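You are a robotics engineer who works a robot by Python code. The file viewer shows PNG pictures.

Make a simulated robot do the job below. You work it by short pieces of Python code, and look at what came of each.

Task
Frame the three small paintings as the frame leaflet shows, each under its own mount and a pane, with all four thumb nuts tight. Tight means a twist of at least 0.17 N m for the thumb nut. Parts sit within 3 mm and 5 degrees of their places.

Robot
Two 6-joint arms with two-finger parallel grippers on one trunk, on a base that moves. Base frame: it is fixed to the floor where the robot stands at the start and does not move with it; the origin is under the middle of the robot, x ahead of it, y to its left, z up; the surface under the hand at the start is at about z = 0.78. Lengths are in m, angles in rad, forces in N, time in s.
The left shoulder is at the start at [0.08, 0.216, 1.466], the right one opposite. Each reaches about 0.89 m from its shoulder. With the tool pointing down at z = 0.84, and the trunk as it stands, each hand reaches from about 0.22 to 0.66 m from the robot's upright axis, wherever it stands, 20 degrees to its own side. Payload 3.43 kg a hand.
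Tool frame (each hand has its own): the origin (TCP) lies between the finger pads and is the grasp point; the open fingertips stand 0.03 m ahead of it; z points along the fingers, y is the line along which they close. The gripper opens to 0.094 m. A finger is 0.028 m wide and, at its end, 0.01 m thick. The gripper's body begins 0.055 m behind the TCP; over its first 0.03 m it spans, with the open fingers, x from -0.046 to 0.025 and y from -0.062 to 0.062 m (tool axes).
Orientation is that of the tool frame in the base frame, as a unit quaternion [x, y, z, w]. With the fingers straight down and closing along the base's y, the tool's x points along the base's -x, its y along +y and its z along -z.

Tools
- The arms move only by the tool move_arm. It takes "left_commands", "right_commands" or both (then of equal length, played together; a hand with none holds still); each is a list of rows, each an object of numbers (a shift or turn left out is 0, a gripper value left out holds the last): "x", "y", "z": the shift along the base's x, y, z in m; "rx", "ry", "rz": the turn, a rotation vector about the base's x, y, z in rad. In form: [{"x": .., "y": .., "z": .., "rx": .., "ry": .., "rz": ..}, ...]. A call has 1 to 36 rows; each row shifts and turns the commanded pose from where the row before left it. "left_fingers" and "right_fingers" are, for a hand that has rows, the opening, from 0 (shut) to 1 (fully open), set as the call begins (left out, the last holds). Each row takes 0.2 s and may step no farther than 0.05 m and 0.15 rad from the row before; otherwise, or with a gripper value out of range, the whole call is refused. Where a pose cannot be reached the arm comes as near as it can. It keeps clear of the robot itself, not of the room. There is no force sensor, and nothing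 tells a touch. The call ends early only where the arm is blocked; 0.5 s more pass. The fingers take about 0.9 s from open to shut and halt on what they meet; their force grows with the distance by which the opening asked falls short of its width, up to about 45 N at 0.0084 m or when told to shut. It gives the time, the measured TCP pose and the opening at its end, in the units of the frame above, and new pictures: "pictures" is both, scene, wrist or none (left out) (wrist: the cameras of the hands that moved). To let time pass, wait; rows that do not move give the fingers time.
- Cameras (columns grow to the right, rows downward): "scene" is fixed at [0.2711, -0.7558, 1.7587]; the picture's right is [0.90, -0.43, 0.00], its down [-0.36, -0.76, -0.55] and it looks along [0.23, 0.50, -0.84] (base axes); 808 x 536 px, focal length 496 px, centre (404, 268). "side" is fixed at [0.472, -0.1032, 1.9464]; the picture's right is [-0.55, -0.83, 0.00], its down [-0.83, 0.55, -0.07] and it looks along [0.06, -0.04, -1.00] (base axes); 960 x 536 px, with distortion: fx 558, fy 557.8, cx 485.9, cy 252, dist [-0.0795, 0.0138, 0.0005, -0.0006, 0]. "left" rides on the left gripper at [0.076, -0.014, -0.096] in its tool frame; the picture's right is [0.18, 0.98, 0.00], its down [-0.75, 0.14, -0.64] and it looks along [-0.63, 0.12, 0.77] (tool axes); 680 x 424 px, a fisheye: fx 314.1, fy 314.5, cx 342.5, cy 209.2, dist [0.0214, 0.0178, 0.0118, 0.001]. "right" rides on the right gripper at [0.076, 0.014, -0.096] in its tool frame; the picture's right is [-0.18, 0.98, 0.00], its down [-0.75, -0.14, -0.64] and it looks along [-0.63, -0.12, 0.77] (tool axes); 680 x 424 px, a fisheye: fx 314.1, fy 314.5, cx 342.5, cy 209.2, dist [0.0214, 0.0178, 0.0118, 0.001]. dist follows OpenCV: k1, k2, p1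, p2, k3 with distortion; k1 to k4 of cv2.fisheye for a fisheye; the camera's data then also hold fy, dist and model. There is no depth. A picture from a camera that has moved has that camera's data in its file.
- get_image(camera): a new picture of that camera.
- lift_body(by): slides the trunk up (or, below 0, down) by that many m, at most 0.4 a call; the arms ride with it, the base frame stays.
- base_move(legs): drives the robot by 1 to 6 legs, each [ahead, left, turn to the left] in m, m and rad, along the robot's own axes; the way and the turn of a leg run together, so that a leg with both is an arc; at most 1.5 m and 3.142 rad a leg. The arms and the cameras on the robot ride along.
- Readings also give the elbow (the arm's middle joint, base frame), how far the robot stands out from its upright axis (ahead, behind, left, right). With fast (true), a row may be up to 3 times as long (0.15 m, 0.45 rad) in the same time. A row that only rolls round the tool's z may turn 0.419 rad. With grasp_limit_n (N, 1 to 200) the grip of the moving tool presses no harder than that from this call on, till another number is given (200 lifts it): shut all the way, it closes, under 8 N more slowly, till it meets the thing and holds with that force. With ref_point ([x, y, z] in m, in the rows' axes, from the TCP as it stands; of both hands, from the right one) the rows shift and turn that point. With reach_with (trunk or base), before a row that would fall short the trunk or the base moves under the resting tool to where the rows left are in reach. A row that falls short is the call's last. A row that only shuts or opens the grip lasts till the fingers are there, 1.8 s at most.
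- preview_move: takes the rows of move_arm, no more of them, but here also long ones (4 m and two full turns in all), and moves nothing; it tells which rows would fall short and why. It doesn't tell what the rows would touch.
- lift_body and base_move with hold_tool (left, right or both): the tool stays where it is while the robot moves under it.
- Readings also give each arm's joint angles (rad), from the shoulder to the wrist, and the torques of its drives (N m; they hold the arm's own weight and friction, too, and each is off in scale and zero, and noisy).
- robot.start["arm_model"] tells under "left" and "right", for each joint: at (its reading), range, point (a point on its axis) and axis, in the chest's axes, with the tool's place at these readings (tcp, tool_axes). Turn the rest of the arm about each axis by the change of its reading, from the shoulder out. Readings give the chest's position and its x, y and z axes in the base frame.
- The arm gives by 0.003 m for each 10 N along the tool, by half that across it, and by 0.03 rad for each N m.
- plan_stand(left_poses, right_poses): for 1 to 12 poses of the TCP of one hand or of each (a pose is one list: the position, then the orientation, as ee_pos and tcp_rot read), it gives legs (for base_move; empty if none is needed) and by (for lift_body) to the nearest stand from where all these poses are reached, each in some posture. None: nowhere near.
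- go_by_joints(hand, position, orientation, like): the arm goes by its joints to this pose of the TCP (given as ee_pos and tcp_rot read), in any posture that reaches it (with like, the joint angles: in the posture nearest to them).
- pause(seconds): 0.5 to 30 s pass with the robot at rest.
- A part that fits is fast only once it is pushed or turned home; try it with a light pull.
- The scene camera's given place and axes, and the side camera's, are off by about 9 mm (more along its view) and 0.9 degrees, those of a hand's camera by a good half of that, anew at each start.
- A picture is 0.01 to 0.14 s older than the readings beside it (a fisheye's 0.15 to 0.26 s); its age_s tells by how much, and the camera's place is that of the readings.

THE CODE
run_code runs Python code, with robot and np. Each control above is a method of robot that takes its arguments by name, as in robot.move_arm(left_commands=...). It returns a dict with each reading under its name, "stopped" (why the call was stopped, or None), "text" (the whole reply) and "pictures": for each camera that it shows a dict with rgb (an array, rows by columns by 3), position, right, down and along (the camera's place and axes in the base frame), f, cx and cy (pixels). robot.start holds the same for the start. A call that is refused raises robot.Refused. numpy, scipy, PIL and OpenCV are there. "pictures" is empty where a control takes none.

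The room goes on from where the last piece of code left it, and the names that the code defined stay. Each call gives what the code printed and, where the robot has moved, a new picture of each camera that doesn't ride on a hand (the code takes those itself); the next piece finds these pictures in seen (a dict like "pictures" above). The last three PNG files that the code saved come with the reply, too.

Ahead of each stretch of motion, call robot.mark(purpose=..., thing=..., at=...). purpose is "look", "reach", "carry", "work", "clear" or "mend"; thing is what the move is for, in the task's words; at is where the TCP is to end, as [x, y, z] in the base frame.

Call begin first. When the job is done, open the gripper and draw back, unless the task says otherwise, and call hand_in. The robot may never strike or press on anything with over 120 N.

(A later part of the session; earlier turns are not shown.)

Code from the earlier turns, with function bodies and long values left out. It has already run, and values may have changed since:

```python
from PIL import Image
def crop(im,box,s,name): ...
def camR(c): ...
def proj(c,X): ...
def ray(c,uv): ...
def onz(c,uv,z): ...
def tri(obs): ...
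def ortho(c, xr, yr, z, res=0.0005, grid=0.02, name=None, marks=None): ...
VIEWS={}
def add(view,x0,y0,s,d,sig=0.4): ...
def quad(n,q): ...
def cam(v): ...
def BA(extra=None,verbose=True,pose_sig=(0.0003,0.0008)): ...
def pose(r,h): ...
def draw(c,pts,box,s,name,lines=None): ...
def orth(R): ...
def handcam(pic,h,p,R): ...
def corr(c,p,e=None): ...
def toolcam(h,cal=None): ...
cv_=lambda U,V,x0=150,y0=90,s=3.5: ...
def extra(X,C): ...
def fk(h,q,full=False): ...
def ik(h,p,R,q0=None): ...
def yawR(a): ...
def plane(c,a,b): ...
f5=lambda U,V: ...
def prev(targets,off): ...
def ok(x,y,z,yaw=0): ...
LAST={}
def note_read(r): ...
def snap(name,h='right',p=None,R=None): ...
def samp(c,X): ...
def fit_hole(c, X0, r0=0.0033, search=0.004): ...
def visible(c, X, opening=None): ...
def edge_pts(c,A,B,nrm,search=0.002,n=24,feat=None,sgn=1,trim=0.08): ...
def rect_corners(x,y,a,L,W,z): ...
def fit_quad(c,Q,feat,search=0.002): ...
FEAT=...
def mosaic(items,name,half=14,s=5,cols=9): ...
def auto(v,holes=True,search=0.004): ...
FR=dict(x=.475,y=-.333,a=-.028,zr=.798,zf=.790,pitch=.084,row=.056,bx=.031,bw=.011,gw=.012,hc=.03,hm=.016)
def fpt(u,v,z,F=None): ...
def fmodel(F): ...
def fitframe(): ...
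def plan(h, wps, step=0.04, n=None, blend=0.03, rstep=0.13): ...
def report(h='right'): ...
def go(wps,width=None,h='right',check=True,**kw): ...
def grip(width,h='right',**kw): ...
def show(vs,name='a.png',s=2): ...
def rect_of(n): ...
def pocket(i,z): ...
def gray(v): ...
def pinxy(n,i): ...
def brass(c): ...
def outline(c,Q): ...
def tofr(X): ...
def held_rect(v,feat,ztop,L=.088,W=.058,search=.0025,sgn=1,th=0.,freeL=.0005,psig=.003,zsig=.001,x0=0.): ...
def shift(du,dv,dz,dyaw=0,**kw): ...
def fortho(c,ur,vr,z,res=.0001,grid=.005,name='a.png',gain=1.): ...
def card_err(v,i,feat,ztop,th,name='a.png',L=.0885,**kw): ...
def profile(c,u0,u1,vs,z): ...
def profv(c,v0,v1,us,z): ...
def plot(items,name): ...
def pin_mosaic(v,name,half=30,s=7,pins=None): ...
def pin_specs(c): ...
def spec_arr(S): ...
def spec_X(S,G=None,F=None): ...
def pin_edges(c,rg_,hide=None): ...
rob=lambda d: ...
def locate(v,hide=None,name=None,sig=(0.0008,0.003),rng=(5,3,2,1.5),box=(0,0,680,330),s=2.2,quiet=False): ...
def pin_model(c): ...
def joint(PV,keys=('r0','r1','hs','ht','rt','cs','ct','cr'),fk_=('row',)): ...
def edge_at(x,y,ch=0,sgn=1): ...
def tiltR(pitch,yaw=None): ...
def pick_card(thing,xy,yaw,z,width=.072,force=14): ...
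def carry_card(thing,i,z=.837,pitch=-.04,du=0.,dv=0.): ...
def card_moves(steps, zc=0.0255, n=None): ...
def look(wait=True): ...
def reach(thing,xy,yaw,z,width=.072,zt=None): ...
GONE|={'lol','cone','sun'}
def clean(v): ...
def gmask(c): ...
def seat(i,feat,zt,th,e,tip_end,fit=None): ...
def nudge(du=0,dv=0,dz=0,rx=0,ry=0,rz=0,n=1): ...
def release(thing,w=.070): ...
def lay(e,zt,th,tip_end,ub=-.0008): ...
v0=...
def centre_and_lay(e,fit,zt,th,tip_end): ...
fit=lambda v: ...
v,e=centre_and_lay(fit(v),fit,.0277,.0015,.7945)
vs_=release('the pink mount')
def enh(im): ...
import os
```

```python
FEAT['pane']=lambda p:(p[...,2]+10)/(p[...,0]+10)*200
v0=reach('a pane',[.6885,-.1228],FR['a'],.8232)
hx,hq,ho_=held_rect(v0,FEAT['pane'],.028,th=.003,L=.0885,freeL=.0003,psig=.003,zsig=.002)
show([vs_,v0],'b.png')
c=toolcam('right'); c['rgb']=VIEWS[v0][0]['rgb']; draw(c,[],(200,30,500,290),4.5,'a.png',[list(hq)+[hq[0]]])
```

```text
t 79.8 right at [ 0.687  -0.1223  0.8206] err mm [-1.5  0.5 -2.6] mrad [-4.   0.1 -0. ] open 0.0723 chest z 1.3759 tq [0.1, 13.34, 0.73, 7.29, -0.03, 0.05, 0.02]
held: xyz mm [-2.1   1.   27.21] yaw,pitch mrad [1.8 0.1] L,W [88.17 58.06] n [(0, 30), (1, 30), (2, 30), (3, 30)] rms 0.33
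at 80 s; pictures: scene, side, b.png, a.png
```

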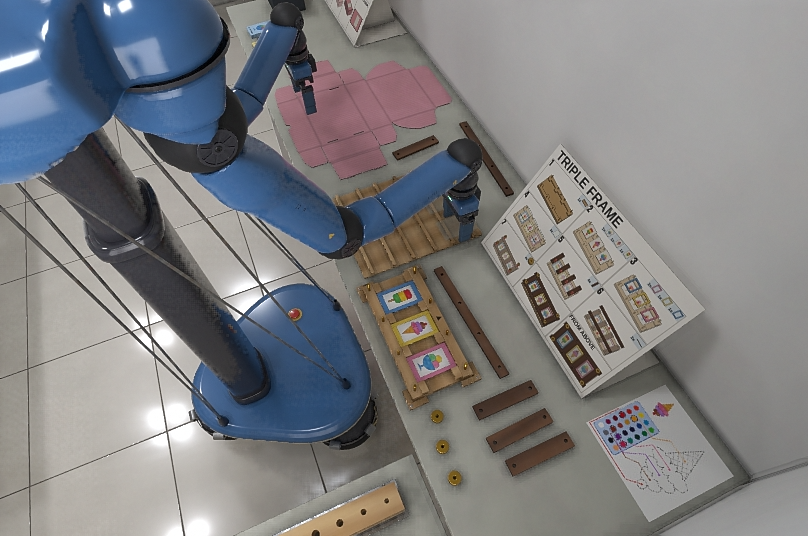

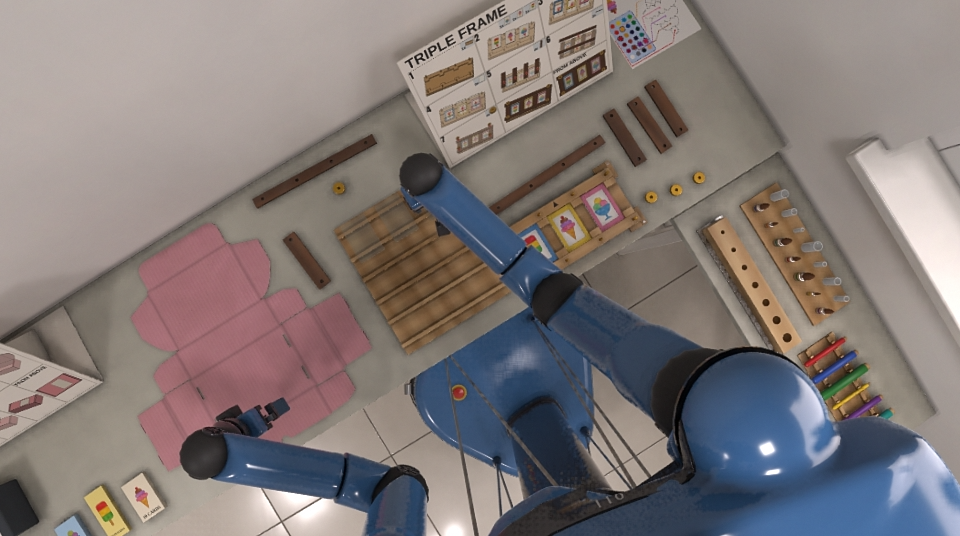

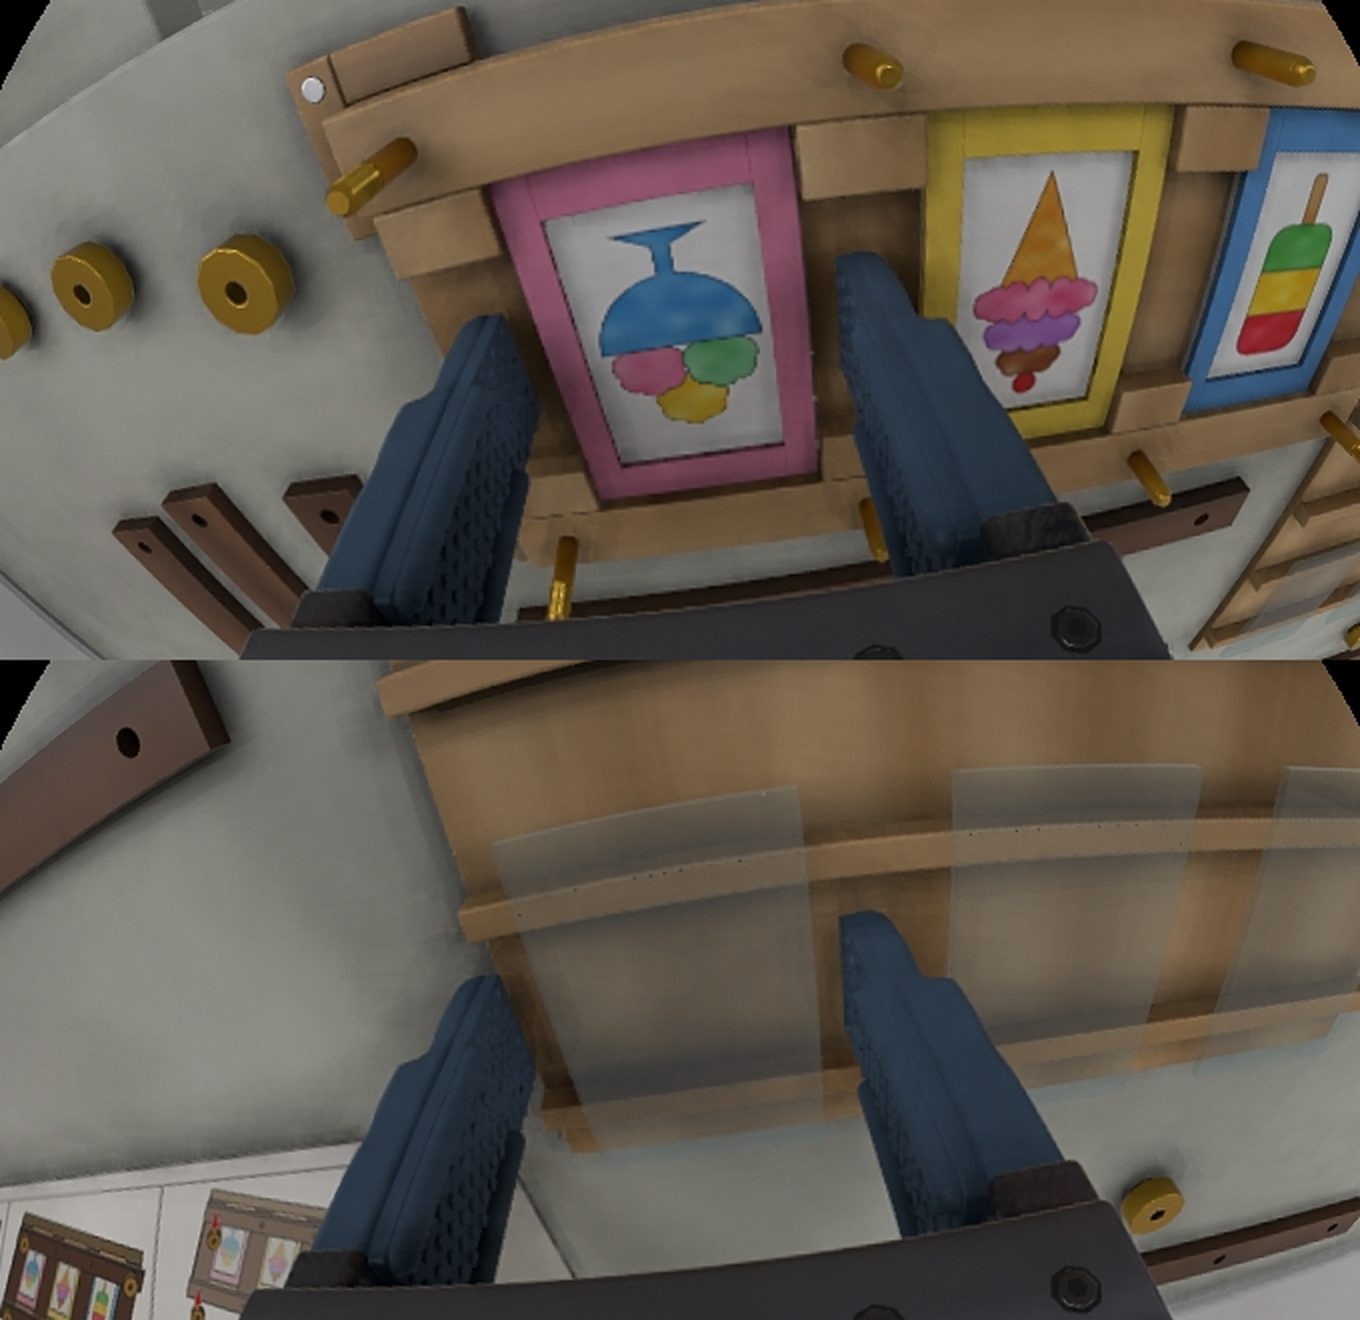

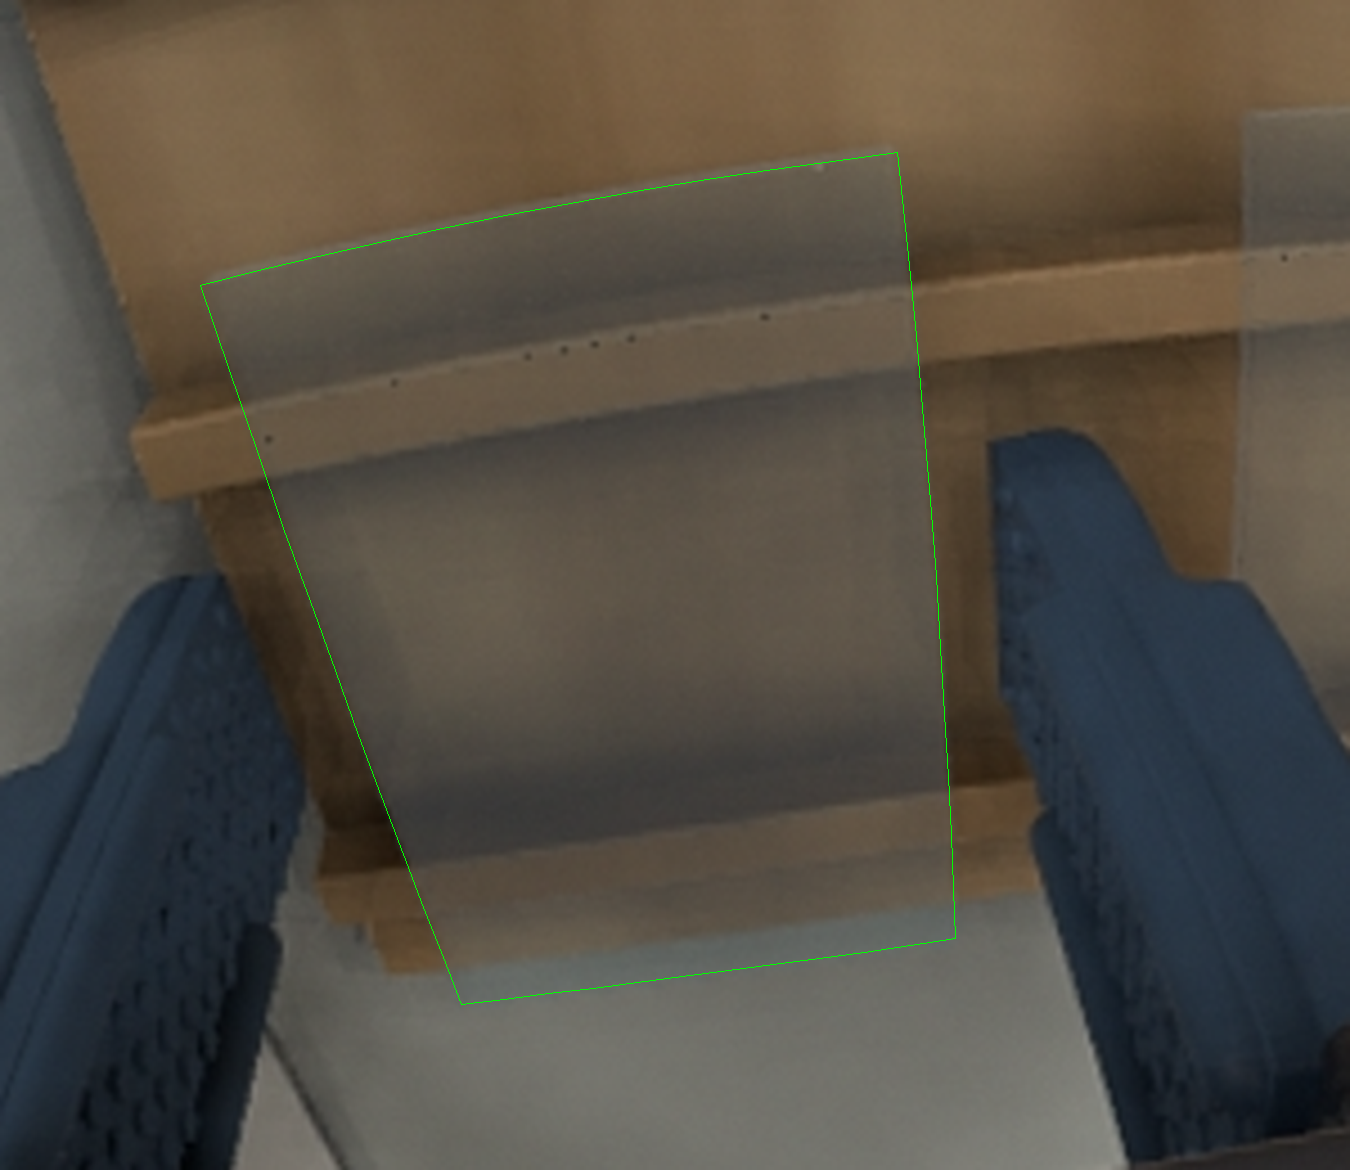

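```python
def known_err(v,i,hq,name=None):
    c0=toolcam('right'); ho=outline(c0,hq); c=locate(v,ho,name); tp,tR=c['tool']
    Q=tofr(tp+tR.apply(hq)); C=Q.mean(0); d=(Q[2]+Q[3]-Q[0]-Q[1]); e=np.array([C[0],C[1]-(1-i)*FR['pitch'],C[2],np.arctan2(d[1],d[0])])
    print('card off: u %.2f v %.2f top %.1f yaw %.1f | tip z %.1f'%(*(e*1e3),(tp+tR.apply([0,0,.03]))[2]*1e3),'| near u,z',np.round(Q[:2].mean(0)[[0,2]]*1e3,1),'far',np.round(Q[2:].mean(0)[[0,2]]*1e3,1)); return e
grip(0,grasp_limit_n=10); assert .055<LAST['right_opening']<.059
v1=look(False); hx,hq,ho_=held_rect(v1,FEAT['pane'],.0272,th=.003,L=.0882,freeL=.0003,psig=.003,zsig=.002,x0=-.002)
v=carry_card('a pane',0,z=.8335,du=hx[0]+.0001,dv=.0003)
e=known_err(v,0,hq,'a.png')
held_rect(v,FEAT['pane'],hx[2],th=.003,L=.0882,freeL=.0003,psig=.003,x0=hx[0],search=.0012,sgn=0);
```

```text
t 81.8 right at [ 0.687  -0.1221  0.8209] err mm [-1.5  0.7 -2.3] mrad [-4.   0.1 -0. ] open 0.0570 chest z 1.3758 tq [0.06, 14.4, 0.69, 7.0, -0.04, 0.06, 0.06]
held: xyz mm [-2.22 -0.27 27.08] yaw,pitch mrad [-0.3 -1.7] L,W [88.48 57.95] n [(0, 30), (1, 18), (2, 30), (3, 11)] rms 0.43
t 84.4 right at [ 0.4741 -0.2453  0.831 ] err mm [-2.1 -0.6 -2.5] mrad [-1.3  4.  -0. ] open 0.0570 chest z 1.3758 tq [-0.65, 3.08, 0.8, 7.09, -0.15, 0.17, 0.09]
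r51 pins f1 f2 f3 n0 n1 n2 n 294 mad 0.15 | tool-cmd mm [-0.71 -1.12 -2.22] mrad [-0.1  2.   1.8] sd [0.04 0.04 0.12 0.98 1.1  0.3 ]
card off: u 0.45 v -1.11 top 804.3 yaw 2.2 | tip z 801.3 | near u,z [-43.8 802.5] far [ 44.7 806.1]
held: xyz mm [-2.17 -0.2  27.  ] yaw,pitch mrad [ 0.6 -1.6] L,W [88.58 57.94] n [(0, 30), (1, 18), (2, 30), (3, 10)] rms 0.35
at 85 s; pictures: scene, side, a.png
```

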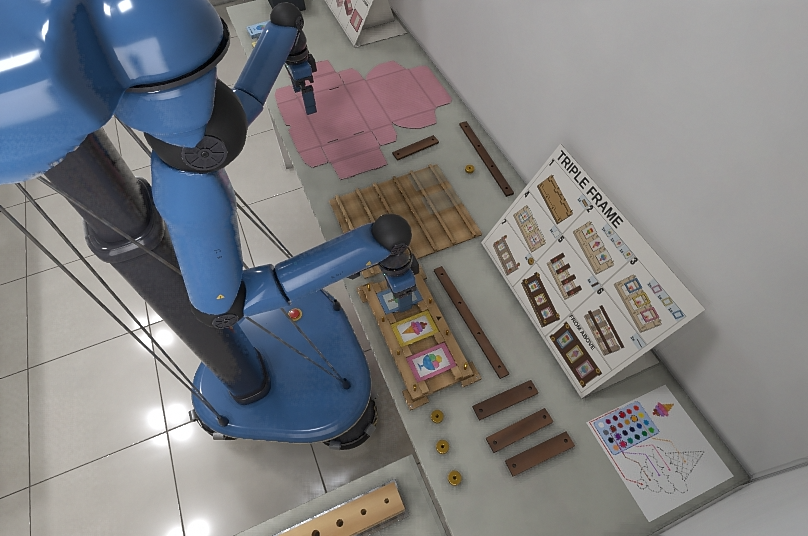

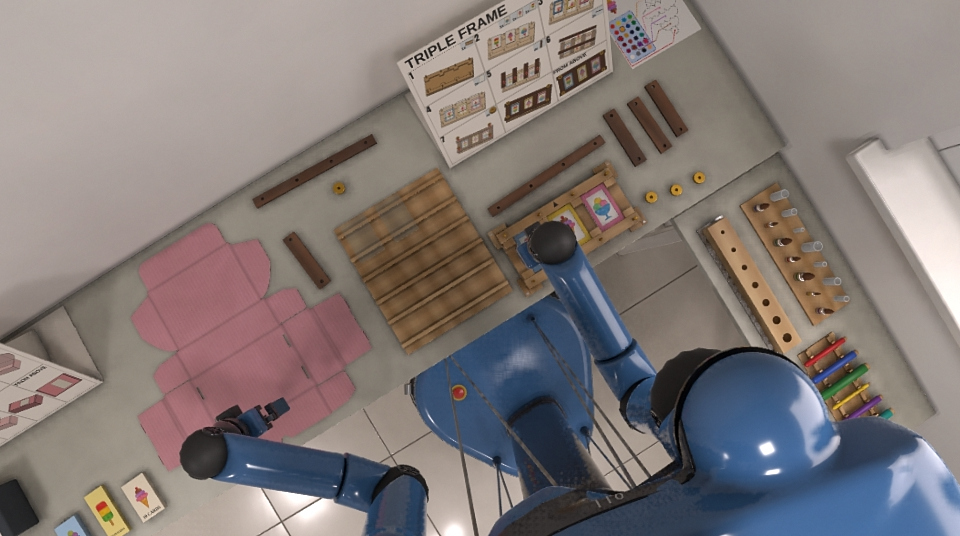

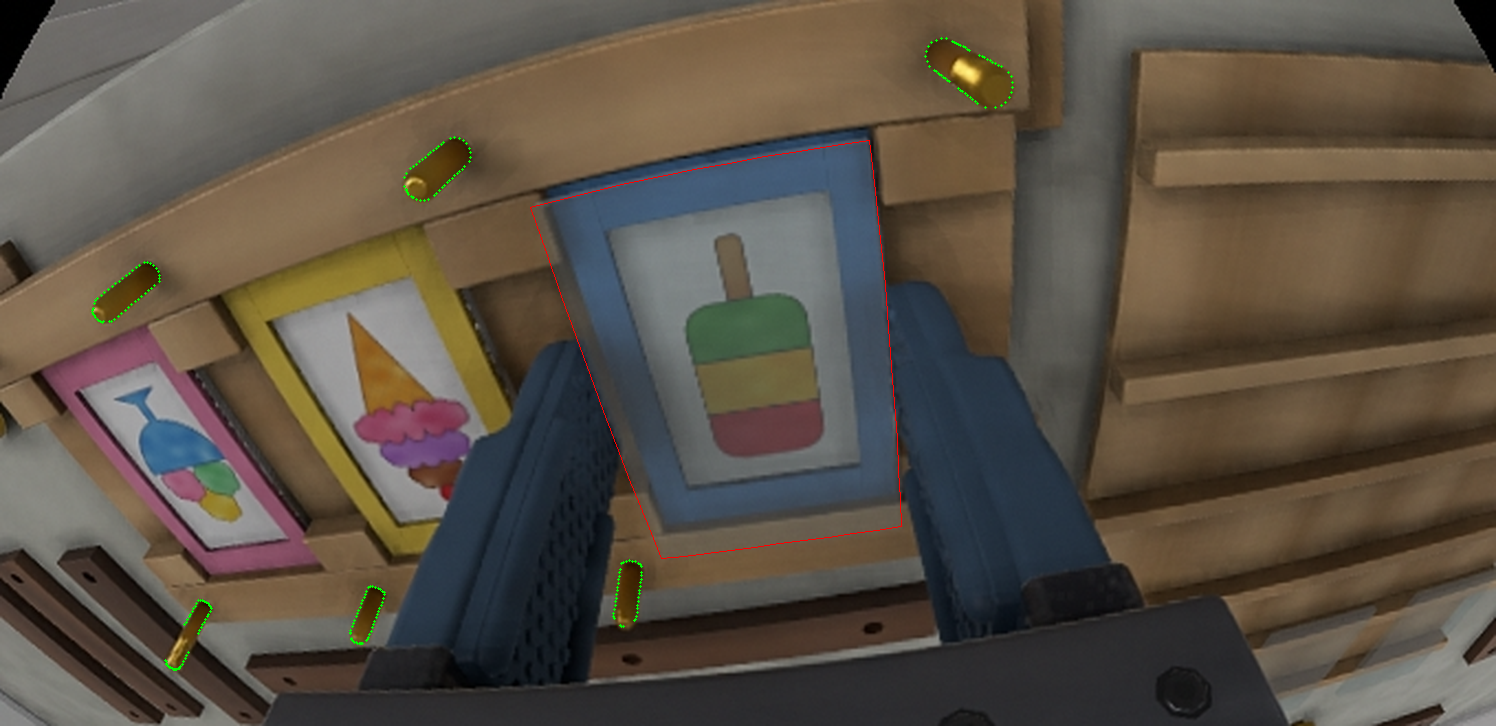

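```python
fit=lambda v:known_err(v,0,hq)
v,e=centre_and_lay(e,fit,hx[2],.003,.7955)
held_rect(v,FEAT['pane'],hx[2],th=.003,L=.0885,freeL=.0001,psig=.05,x0=hx[0],search=.0015,sgn=0)
fortho(cam(v),(-.07,.07),(.024,.144),FR['zr'],name='a.png',gain=1.3);
```

```text
t 85.3 right at [ 0.4749 -0.2436  0.8316] err mm [-1.3  0.2 -1.7] mrad [-3.3  4.1 -0.1] open 0.0570 chest z 1.3758 tq [-0.45, 3.06, 0.89, 6.92, -0.09, 0.13, 0.06]
r52 pins f1 f2 f3 n0 n1 n2 n 300 mad 0.17 | tool-cmd mm [-0.02 -1.01 -2.19] mrad [0.2 1.9 1.8] sd [0.04 0.04 0.11 0.96 1.07 0.3 ]
card off: u 1.15 v -0.14 top 804.1 yaw 2.2 | tip z 801.1 | near u,z [-43.1 802.3] far [ 45.4 805.8]
t 87.0 right at [ 0.4746 -0.2421  0.8274] err mm [-1.1  1.6 -0.2] mrad [-2.1 -6.   2. ] open 0.0570 chest z 1.3758 tq [0.29, 1.86, 0.82, 5.8, -0.16, 0.1, 0.05]
r53 pins f1 f2 f3 n0 n1 n2 n 300 mad 0.16 | tool-cmd mm [-0.07 -0.3   0.01] mrad [ 0.8 -7.1  3. ] sd [0.03 0.04 0.11 0.96 1.05 0.29]
card off: u -0.27 v 0.67 top 800.6 yaw 3.3 | tip z 797.6 | near u,z [-44.5 800.2] far [ 44.  800.9]
held: xyz mm [-2.47 -0.21 28.41] yaw,pitch mrad [  0.1 -21.1] L,W [88.51 57.95] n [(0, 30), (1, 19), (2, 30), (3, 11)] rms 0.68
at 88 s; pictures: scene, side, a.png
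```

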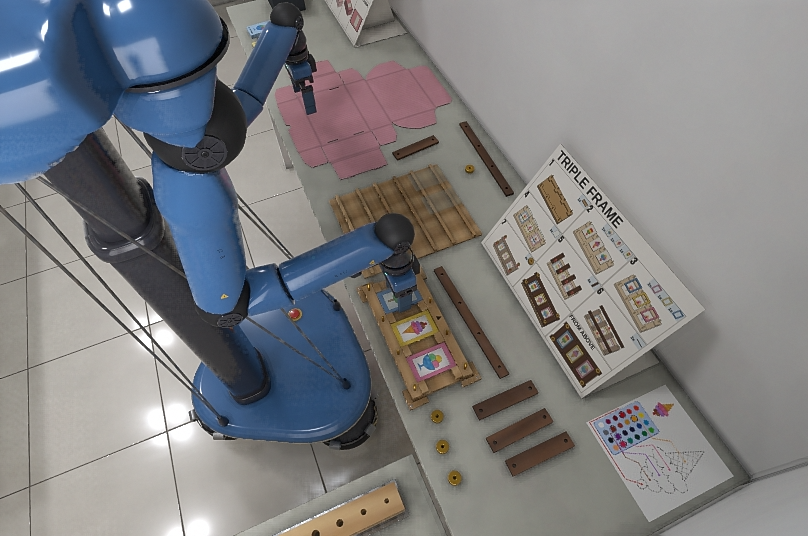

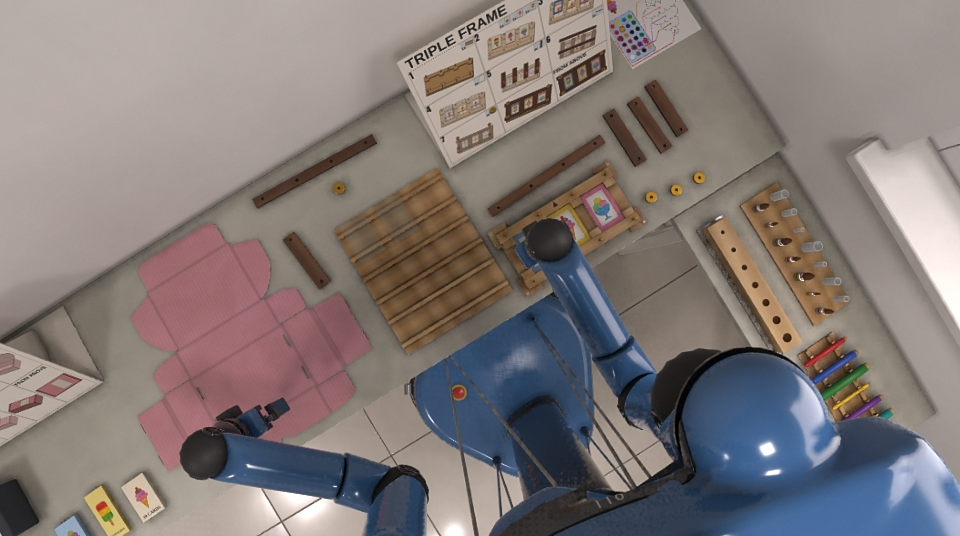

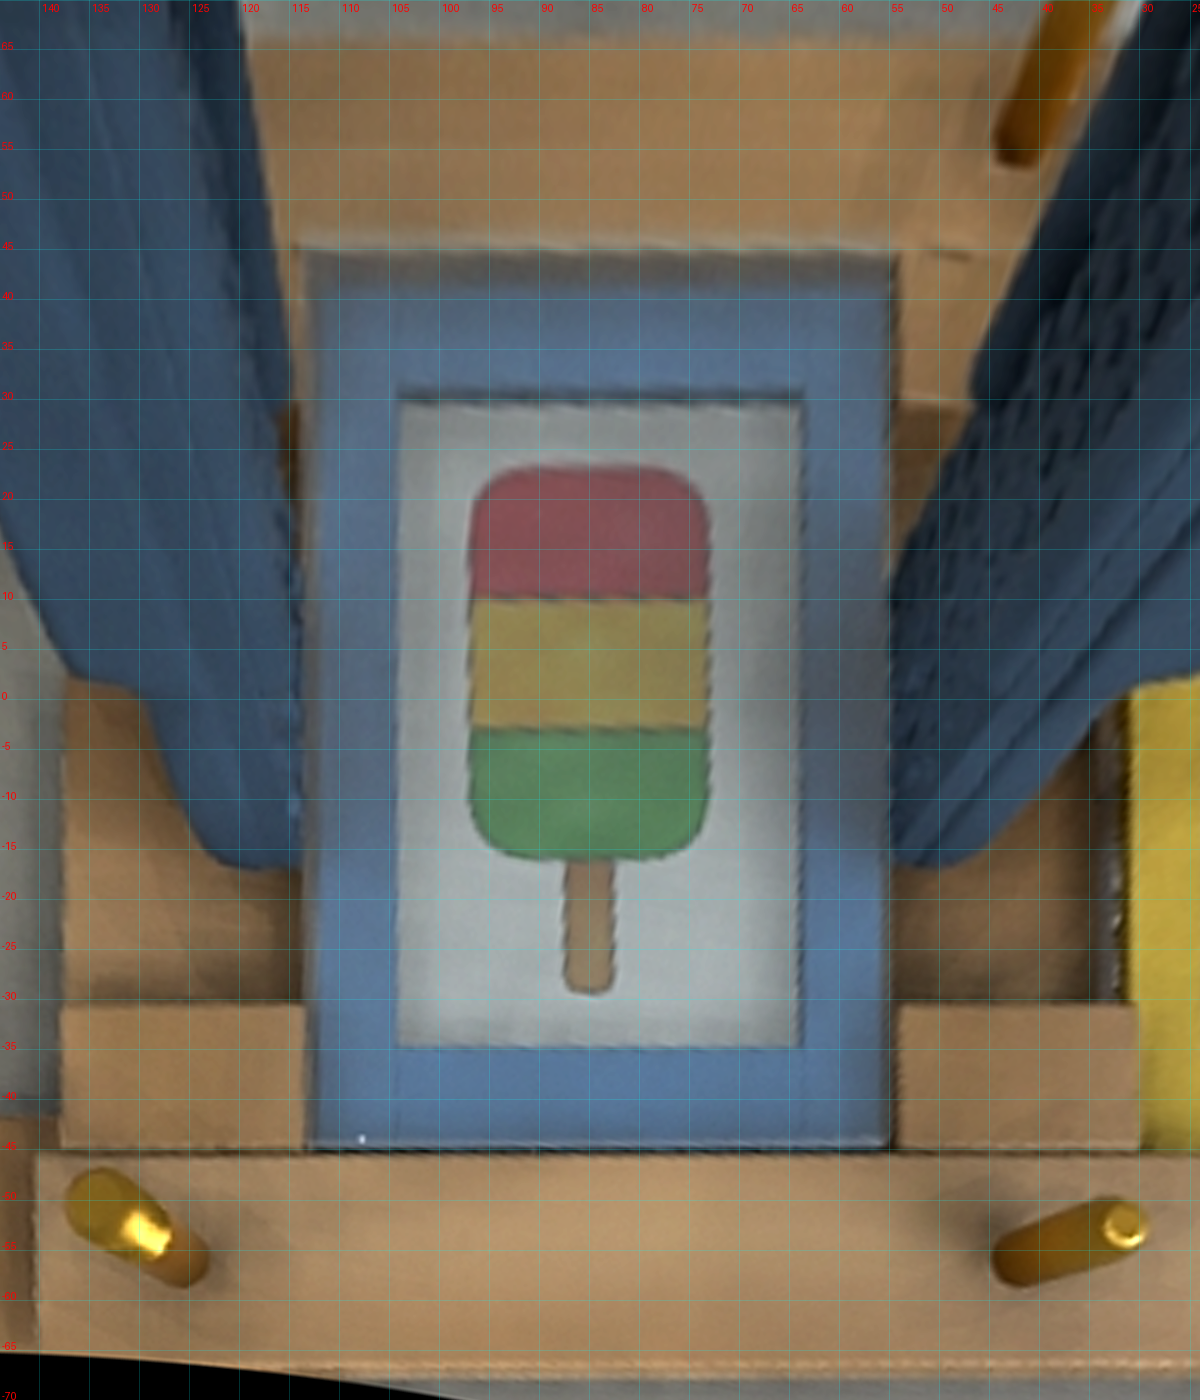

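```python
shift(0,-.0008,.0003,0,n=1); v=look(); e=known_err(v,0,hq)
fortho(cam(v),(-.07,.07),(.024,.144),FR['zr'],name='a.png',gain=1.3);
```

```text
t 87.8 right at [ 0.4746 -0.2421  0.8274] err mm [-1.1  2.4 -0.5] mrad [-2.1 -6.   2. ] open 0.0570 chest z 1.3758 tq [-0.24, 2.14, 0.75, 6.06, 0.0, 0.05, 0.08]
r54 pins f1 f2 f3 n0 n1 n2 n 297 mad 0.17 | tool-cmd mm [ 0.01  0.51 -0.46] mrad [ 0.2 -6.3  3. ] sd [0.03 0.04 0.12 0.98 1.09 0.29]
card off: u -0.24 v 0.67 top 800.4 yaw 3.3 | tip z 797.5 | near u,z [-44.5 800. ] far [ 44.  800.7]
at 88 s; pictures: scene, side, a.png
```

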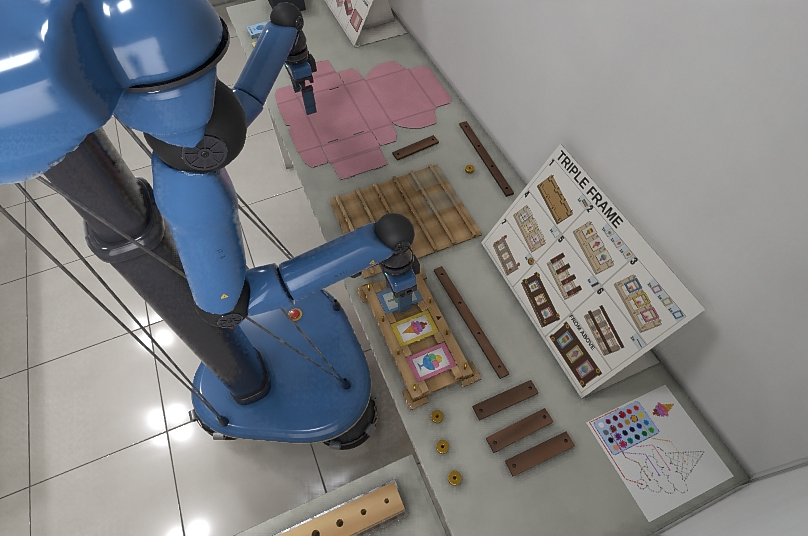

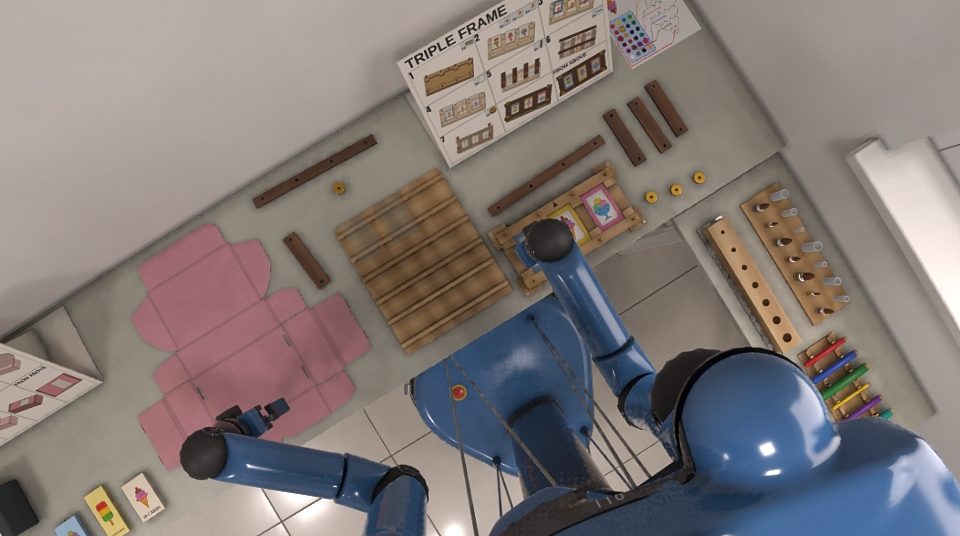

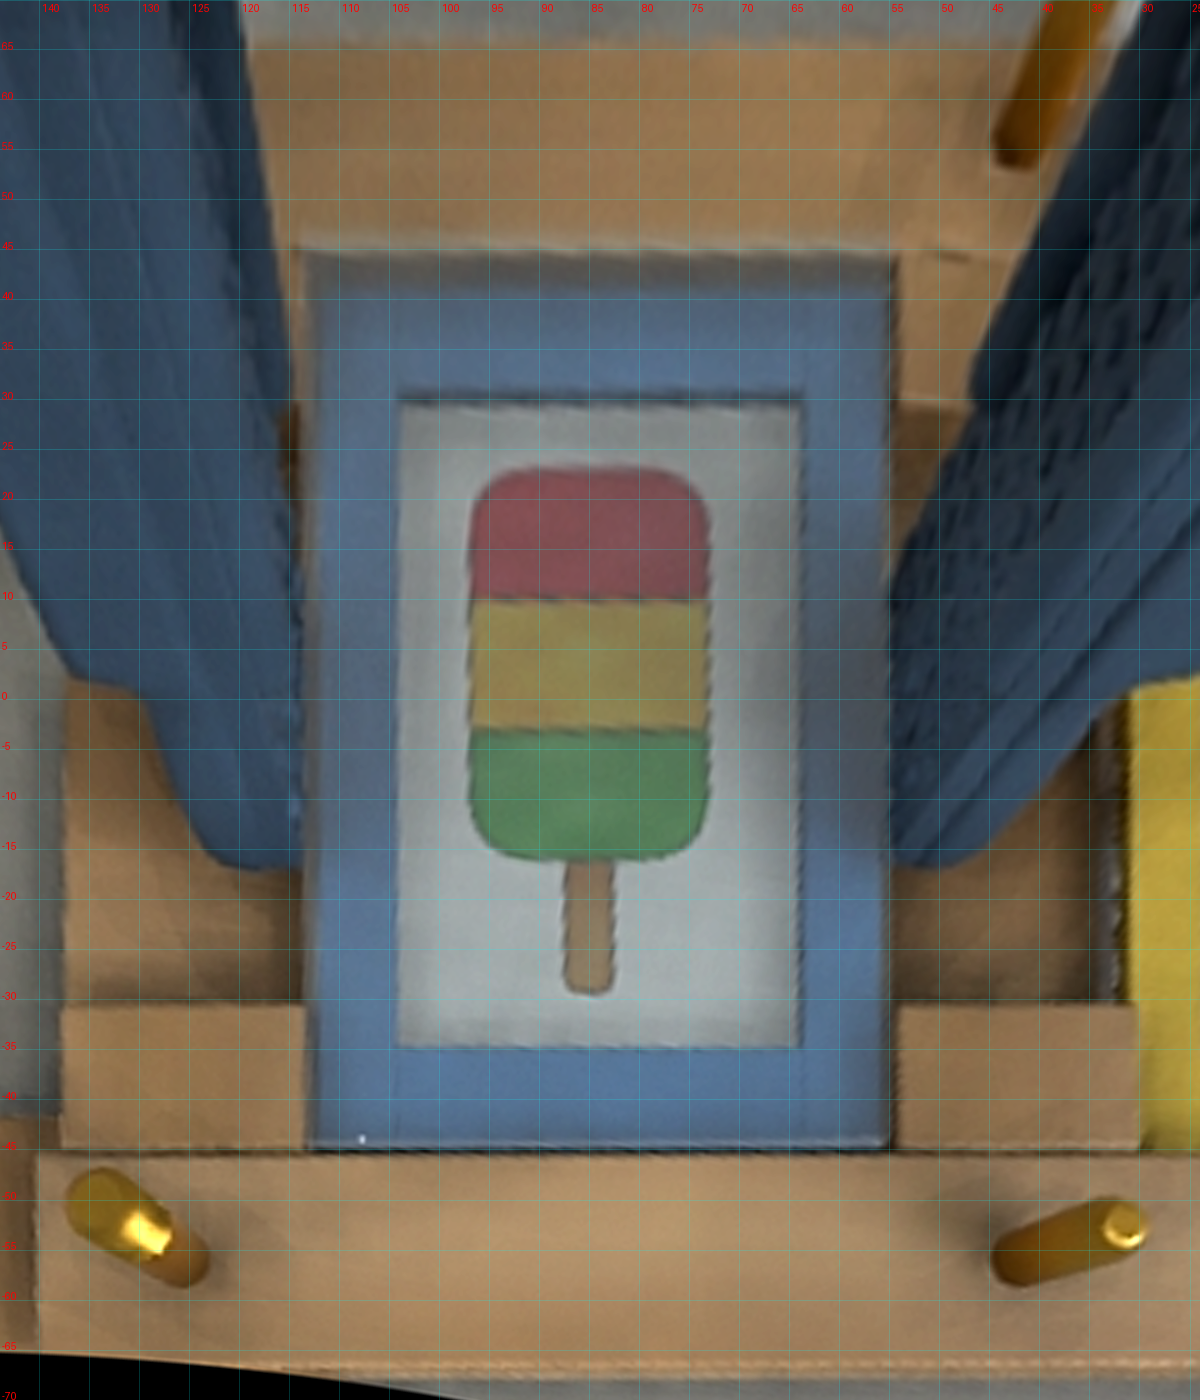

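```python
shift(.0002,.0001,.0014,0,n=1); v=look(); e=known_err(v,0,hq)
```

```text
t 88.8 right at [ 0.4744 -0.2449  0.8277] err mm [-1.5 -0.5 -1.6] mrad [-2.  0. -0.] open 0.0570 chest z 1.3757 tq [-0.55, 3.37, 0.76, 7.06, -0.15, -0.05, 0.09]
r55 pins f1 f2 f3 n0 n1 n2 n 296 mad 0.18 | tool-cmd mm [-0.57 -0.39 -0.95] mrad [-0.7 -2.9  1.9] sd [0.03 0.04 0.11 0.97 1.05 0.3 ]
card off: u -0.69 v -0.18 top 801.3 yaw 2.2 | tip z 798.4 | near u,z [-44.9 801.1] far [ 43.6 801.5]
at 89 s; pictures: scene, side
```

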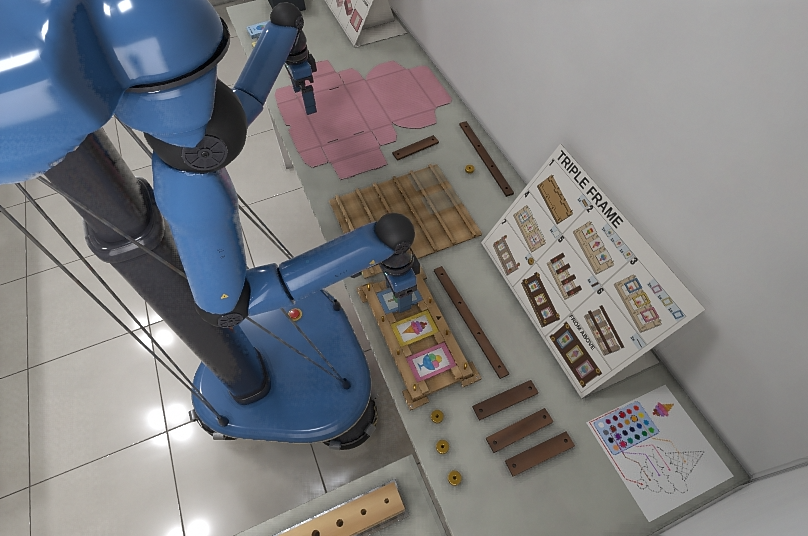

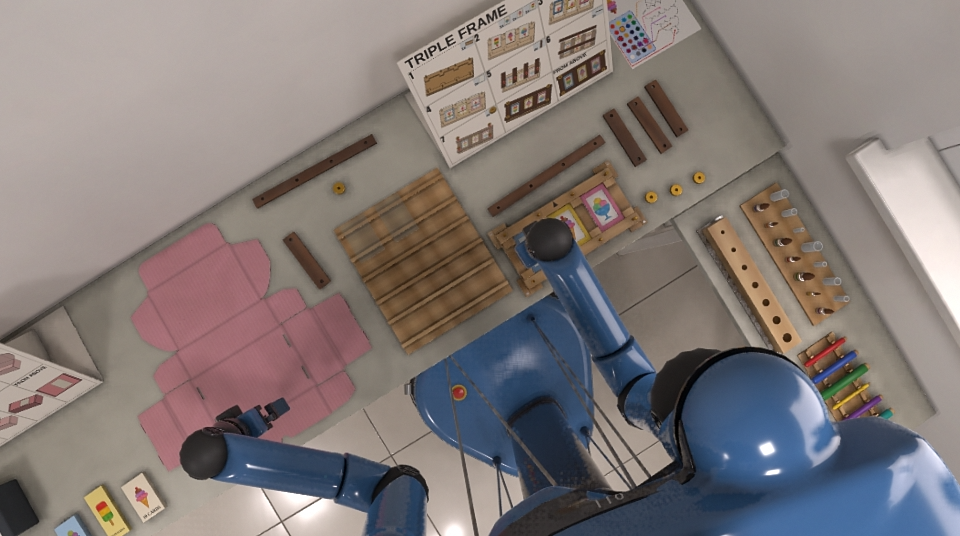

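```python
shift(.0003,0,-.0016,0,n=1); v=look(); e=known_err(v,0,hq)
if abs(e[0])<.00065 and abs(e[1])<.0006:
    v=release('a pane'); locate(v,outline(toolcam('right'),hq))
fortho(cam(v),(-.07,.07),(.024,.144),FR['zr'],name='a.png',gain=1.3);
```

```text
t 89.8 right at [ 0.4753 -0.2431  0.828 ] err mm [-0.9  1.4  0.3] mrad [-4.   0.1 -0. ] open 0.0570 chest z 1.3757 tq [0.07, 3.43, 0.76, 7.08, -0.03, 0.09, 0.02]
r56 pins f1 f2 f3 n0 n1 n2 n 297 mad 0.17 | tool-cmd mm [-0.57 -0.47 -0.66] mrad [-0.1 -3.2  2.1] sd [0.03 0.04 0.11 0.94 1.05 0.29]
card off: u -0.37 v -0.24 top 800.0 yaw 2.5 | tip z 797.1 | near u,z [-44.6 799.8] far [ 43.9 800.2]
t 91.1 right at [ 0.4755 -0.243   0.8278] err mm [-0.7  1.5  0.1] mrad [-4.   0.1 -0. ] open 0.0702 chest z 1.3757 tq [-0.37, 2.87, 0.8, 7.08, -0.07, 0.04, 0.07]
r57 pins f0 f1 f2 f3 n0 n1 n2 n 274 mad 0.17 | tool-cmd mm [-0.48 -0.37 -1.03] mrad [-0.8 -3.   2.3] sd [0.03 0.04 0.09 0.81 1.06 0.3 ]
at 91 s; pictures: scene, side, a.png
```

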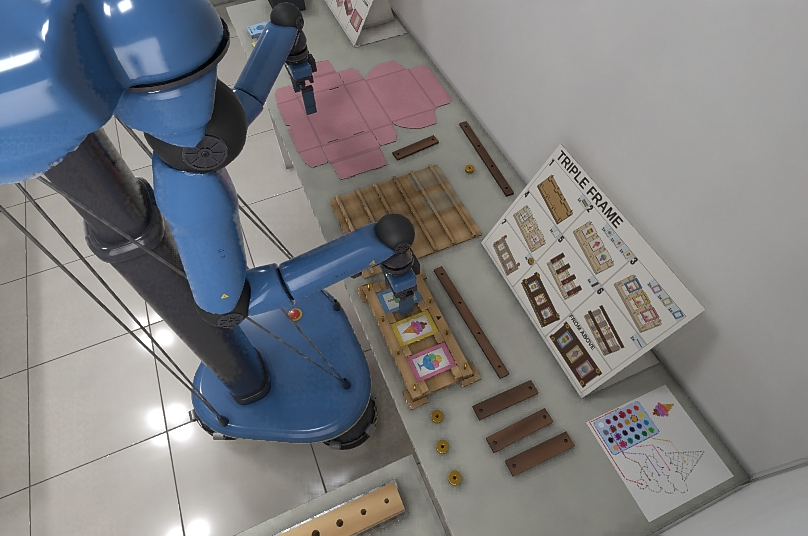

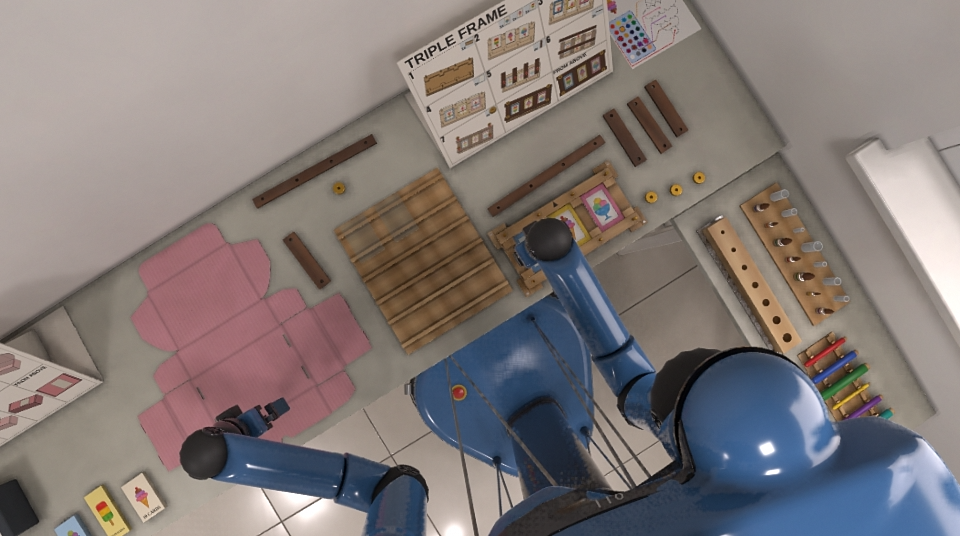

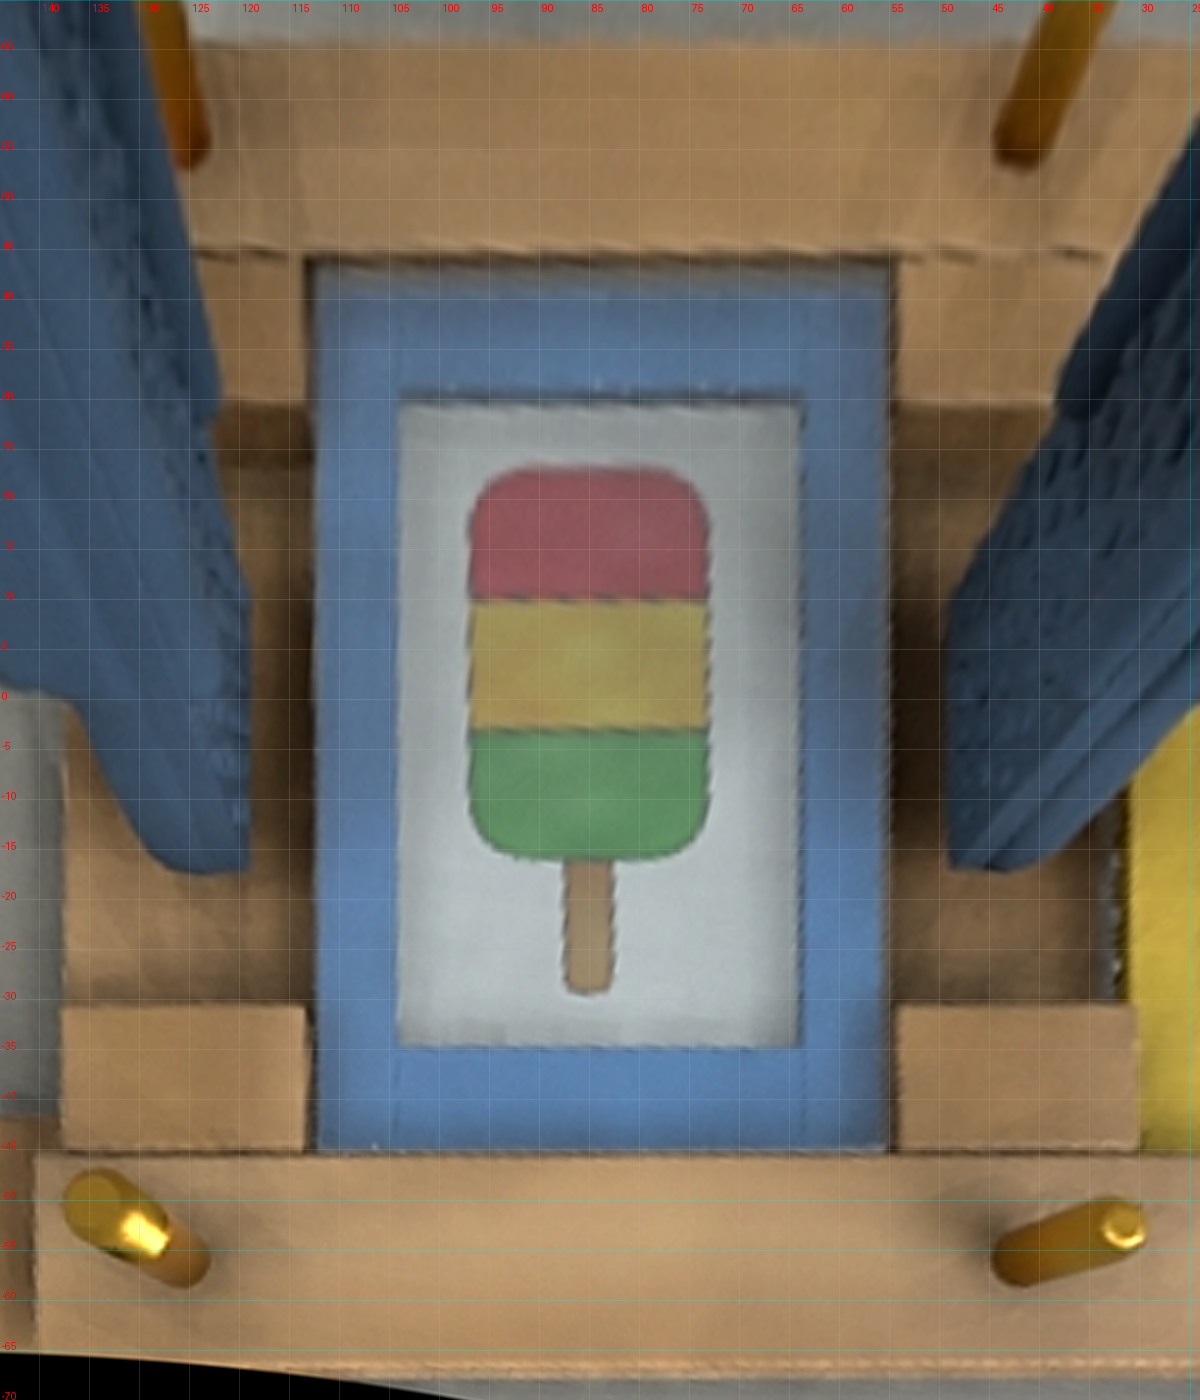

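```python
def do_pane(xy,i,z=.824,dv=.0006):
    global v0,v1,hx,hq,v,e
    v0=reach('a pane',xy,FR['a'],z)
    hx,hq,_=held_rect(v0,FEAT['pane'],.028,th=.003,L=.0882,freeL=.0003,psig=.003,zsig=.002,search=.0035)
    assert .0262<hx[2]<.0288 and abs(hx[1])<.003
    grip(0,grasp_limit_n=10); assert .055<LAST['right_opening']<.059
    v1=look(False); hx,hq,_=held_rect(v1,FEAT['pane'],hx[2],th=.003,L=.0882,freeL=.0003,psig=.003,zsig=.002,x0=hx[0])
    v=carry_card('a pane',i,z=.8067+hx[2],du=hx[0]+.0002,dv=dv)
    fit=lambda v:known_err(v,i,hq)
    v,e=centre_and_lay(fit(v),fit,hx[2],.003,.7963)
    fortho(cam(v),(-.07,.07),((1-i)*.084-.06,(1-i)*.084+.06),FR['zr'],name='a.png',gain=1.3)
do_pane([.692,-.0337],1)
```

```text
t 93.9 right at [ 0.6908 -0.0328  0.8223] err mm [-1.2  0.9 -1.7] mrad [-4.   2.1  2. ] open 0.0722 chest z 1.3758 tq [0.28, 15.39, 0.79, 7.13, 0.0, 0.09, 0.04]
held: xyz mm [ 0.04 -0.67 27.93] yaw,pitch mrad [ 1.9 -1.6] L,W [88.4  57.97] n [(0, 30), (1, 30), (2, 30), (3, 30)] rms 0.38
t 95.9 right at [ 0.6907 -0.0324  0.8219] err mm [-1.3  1.3 -2.1] mrad [-3.9  4.1  2. ] open 0.0574 chest z 1.3757 tq [-0.04, 15.86, 0.77, 7.06, -0.03, 0.1, 0.07]
held: xyz mm [-0.35 -0.26 27.37] yaw,pitch mrad [ 0.1 -2.6] L,W [88.49 57.95] n [(0, 30), (1, 18), (2, 30), (3, 11)] rms 0.39
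t 99.2 right at [ 0.4736 -0.3284  0.8332] err mm [-2.  -0.  -0.9] mrad [-3.4  2.1  3.9] open 0.0574 chest z 1.3758 tq [-0.43, 3.22, 0.76, 6.86, -0.14, 0.17, 0.06]
r60 pins f0 f2 f3 n0 n1 n2 n3 n 352 mad 0.18 | tool-cmd mm [-1.04 -0.54 -1.16] mrad [-2.4 -1.9  3.6] sd [0.03 0.04 0.06 0.6  0.92 0.21]
card off: u 0.32 v -0.29 top 805.6 yaw 3.6 | tip z 802.9 | near u,z [-43.9 803.6] far [ 44.5 807.6]
t 100.7 right at [ 0.4749 -0.3276  0.8296] err mm [-1.1  0.6  2.2] mrad [-6.   0.1 -0. ] open 0.0574 chest z 1.3758 tq [-0.81, 2.59, 0.68, 5.56, -0.01, -0.07, 0.06]
r61 pins f0 f2 f3 n0 n1 n2 n3 n 353 mad 0.16 | tool-cmd mm [ 0.32 -0.71  0.72] mrad [-3.1 -3.4  2.6] sd [0.03 0.04 0.06 0.58 0.9  0.2 ]
card off: u 0.97 v -0.27 top 800.8 yaw 2.5 | tip z 798.2 | near u,z [-43.3 800.5] far [ 45.2 801.1]
at 101 s; pictures: scene, side, a.png
```

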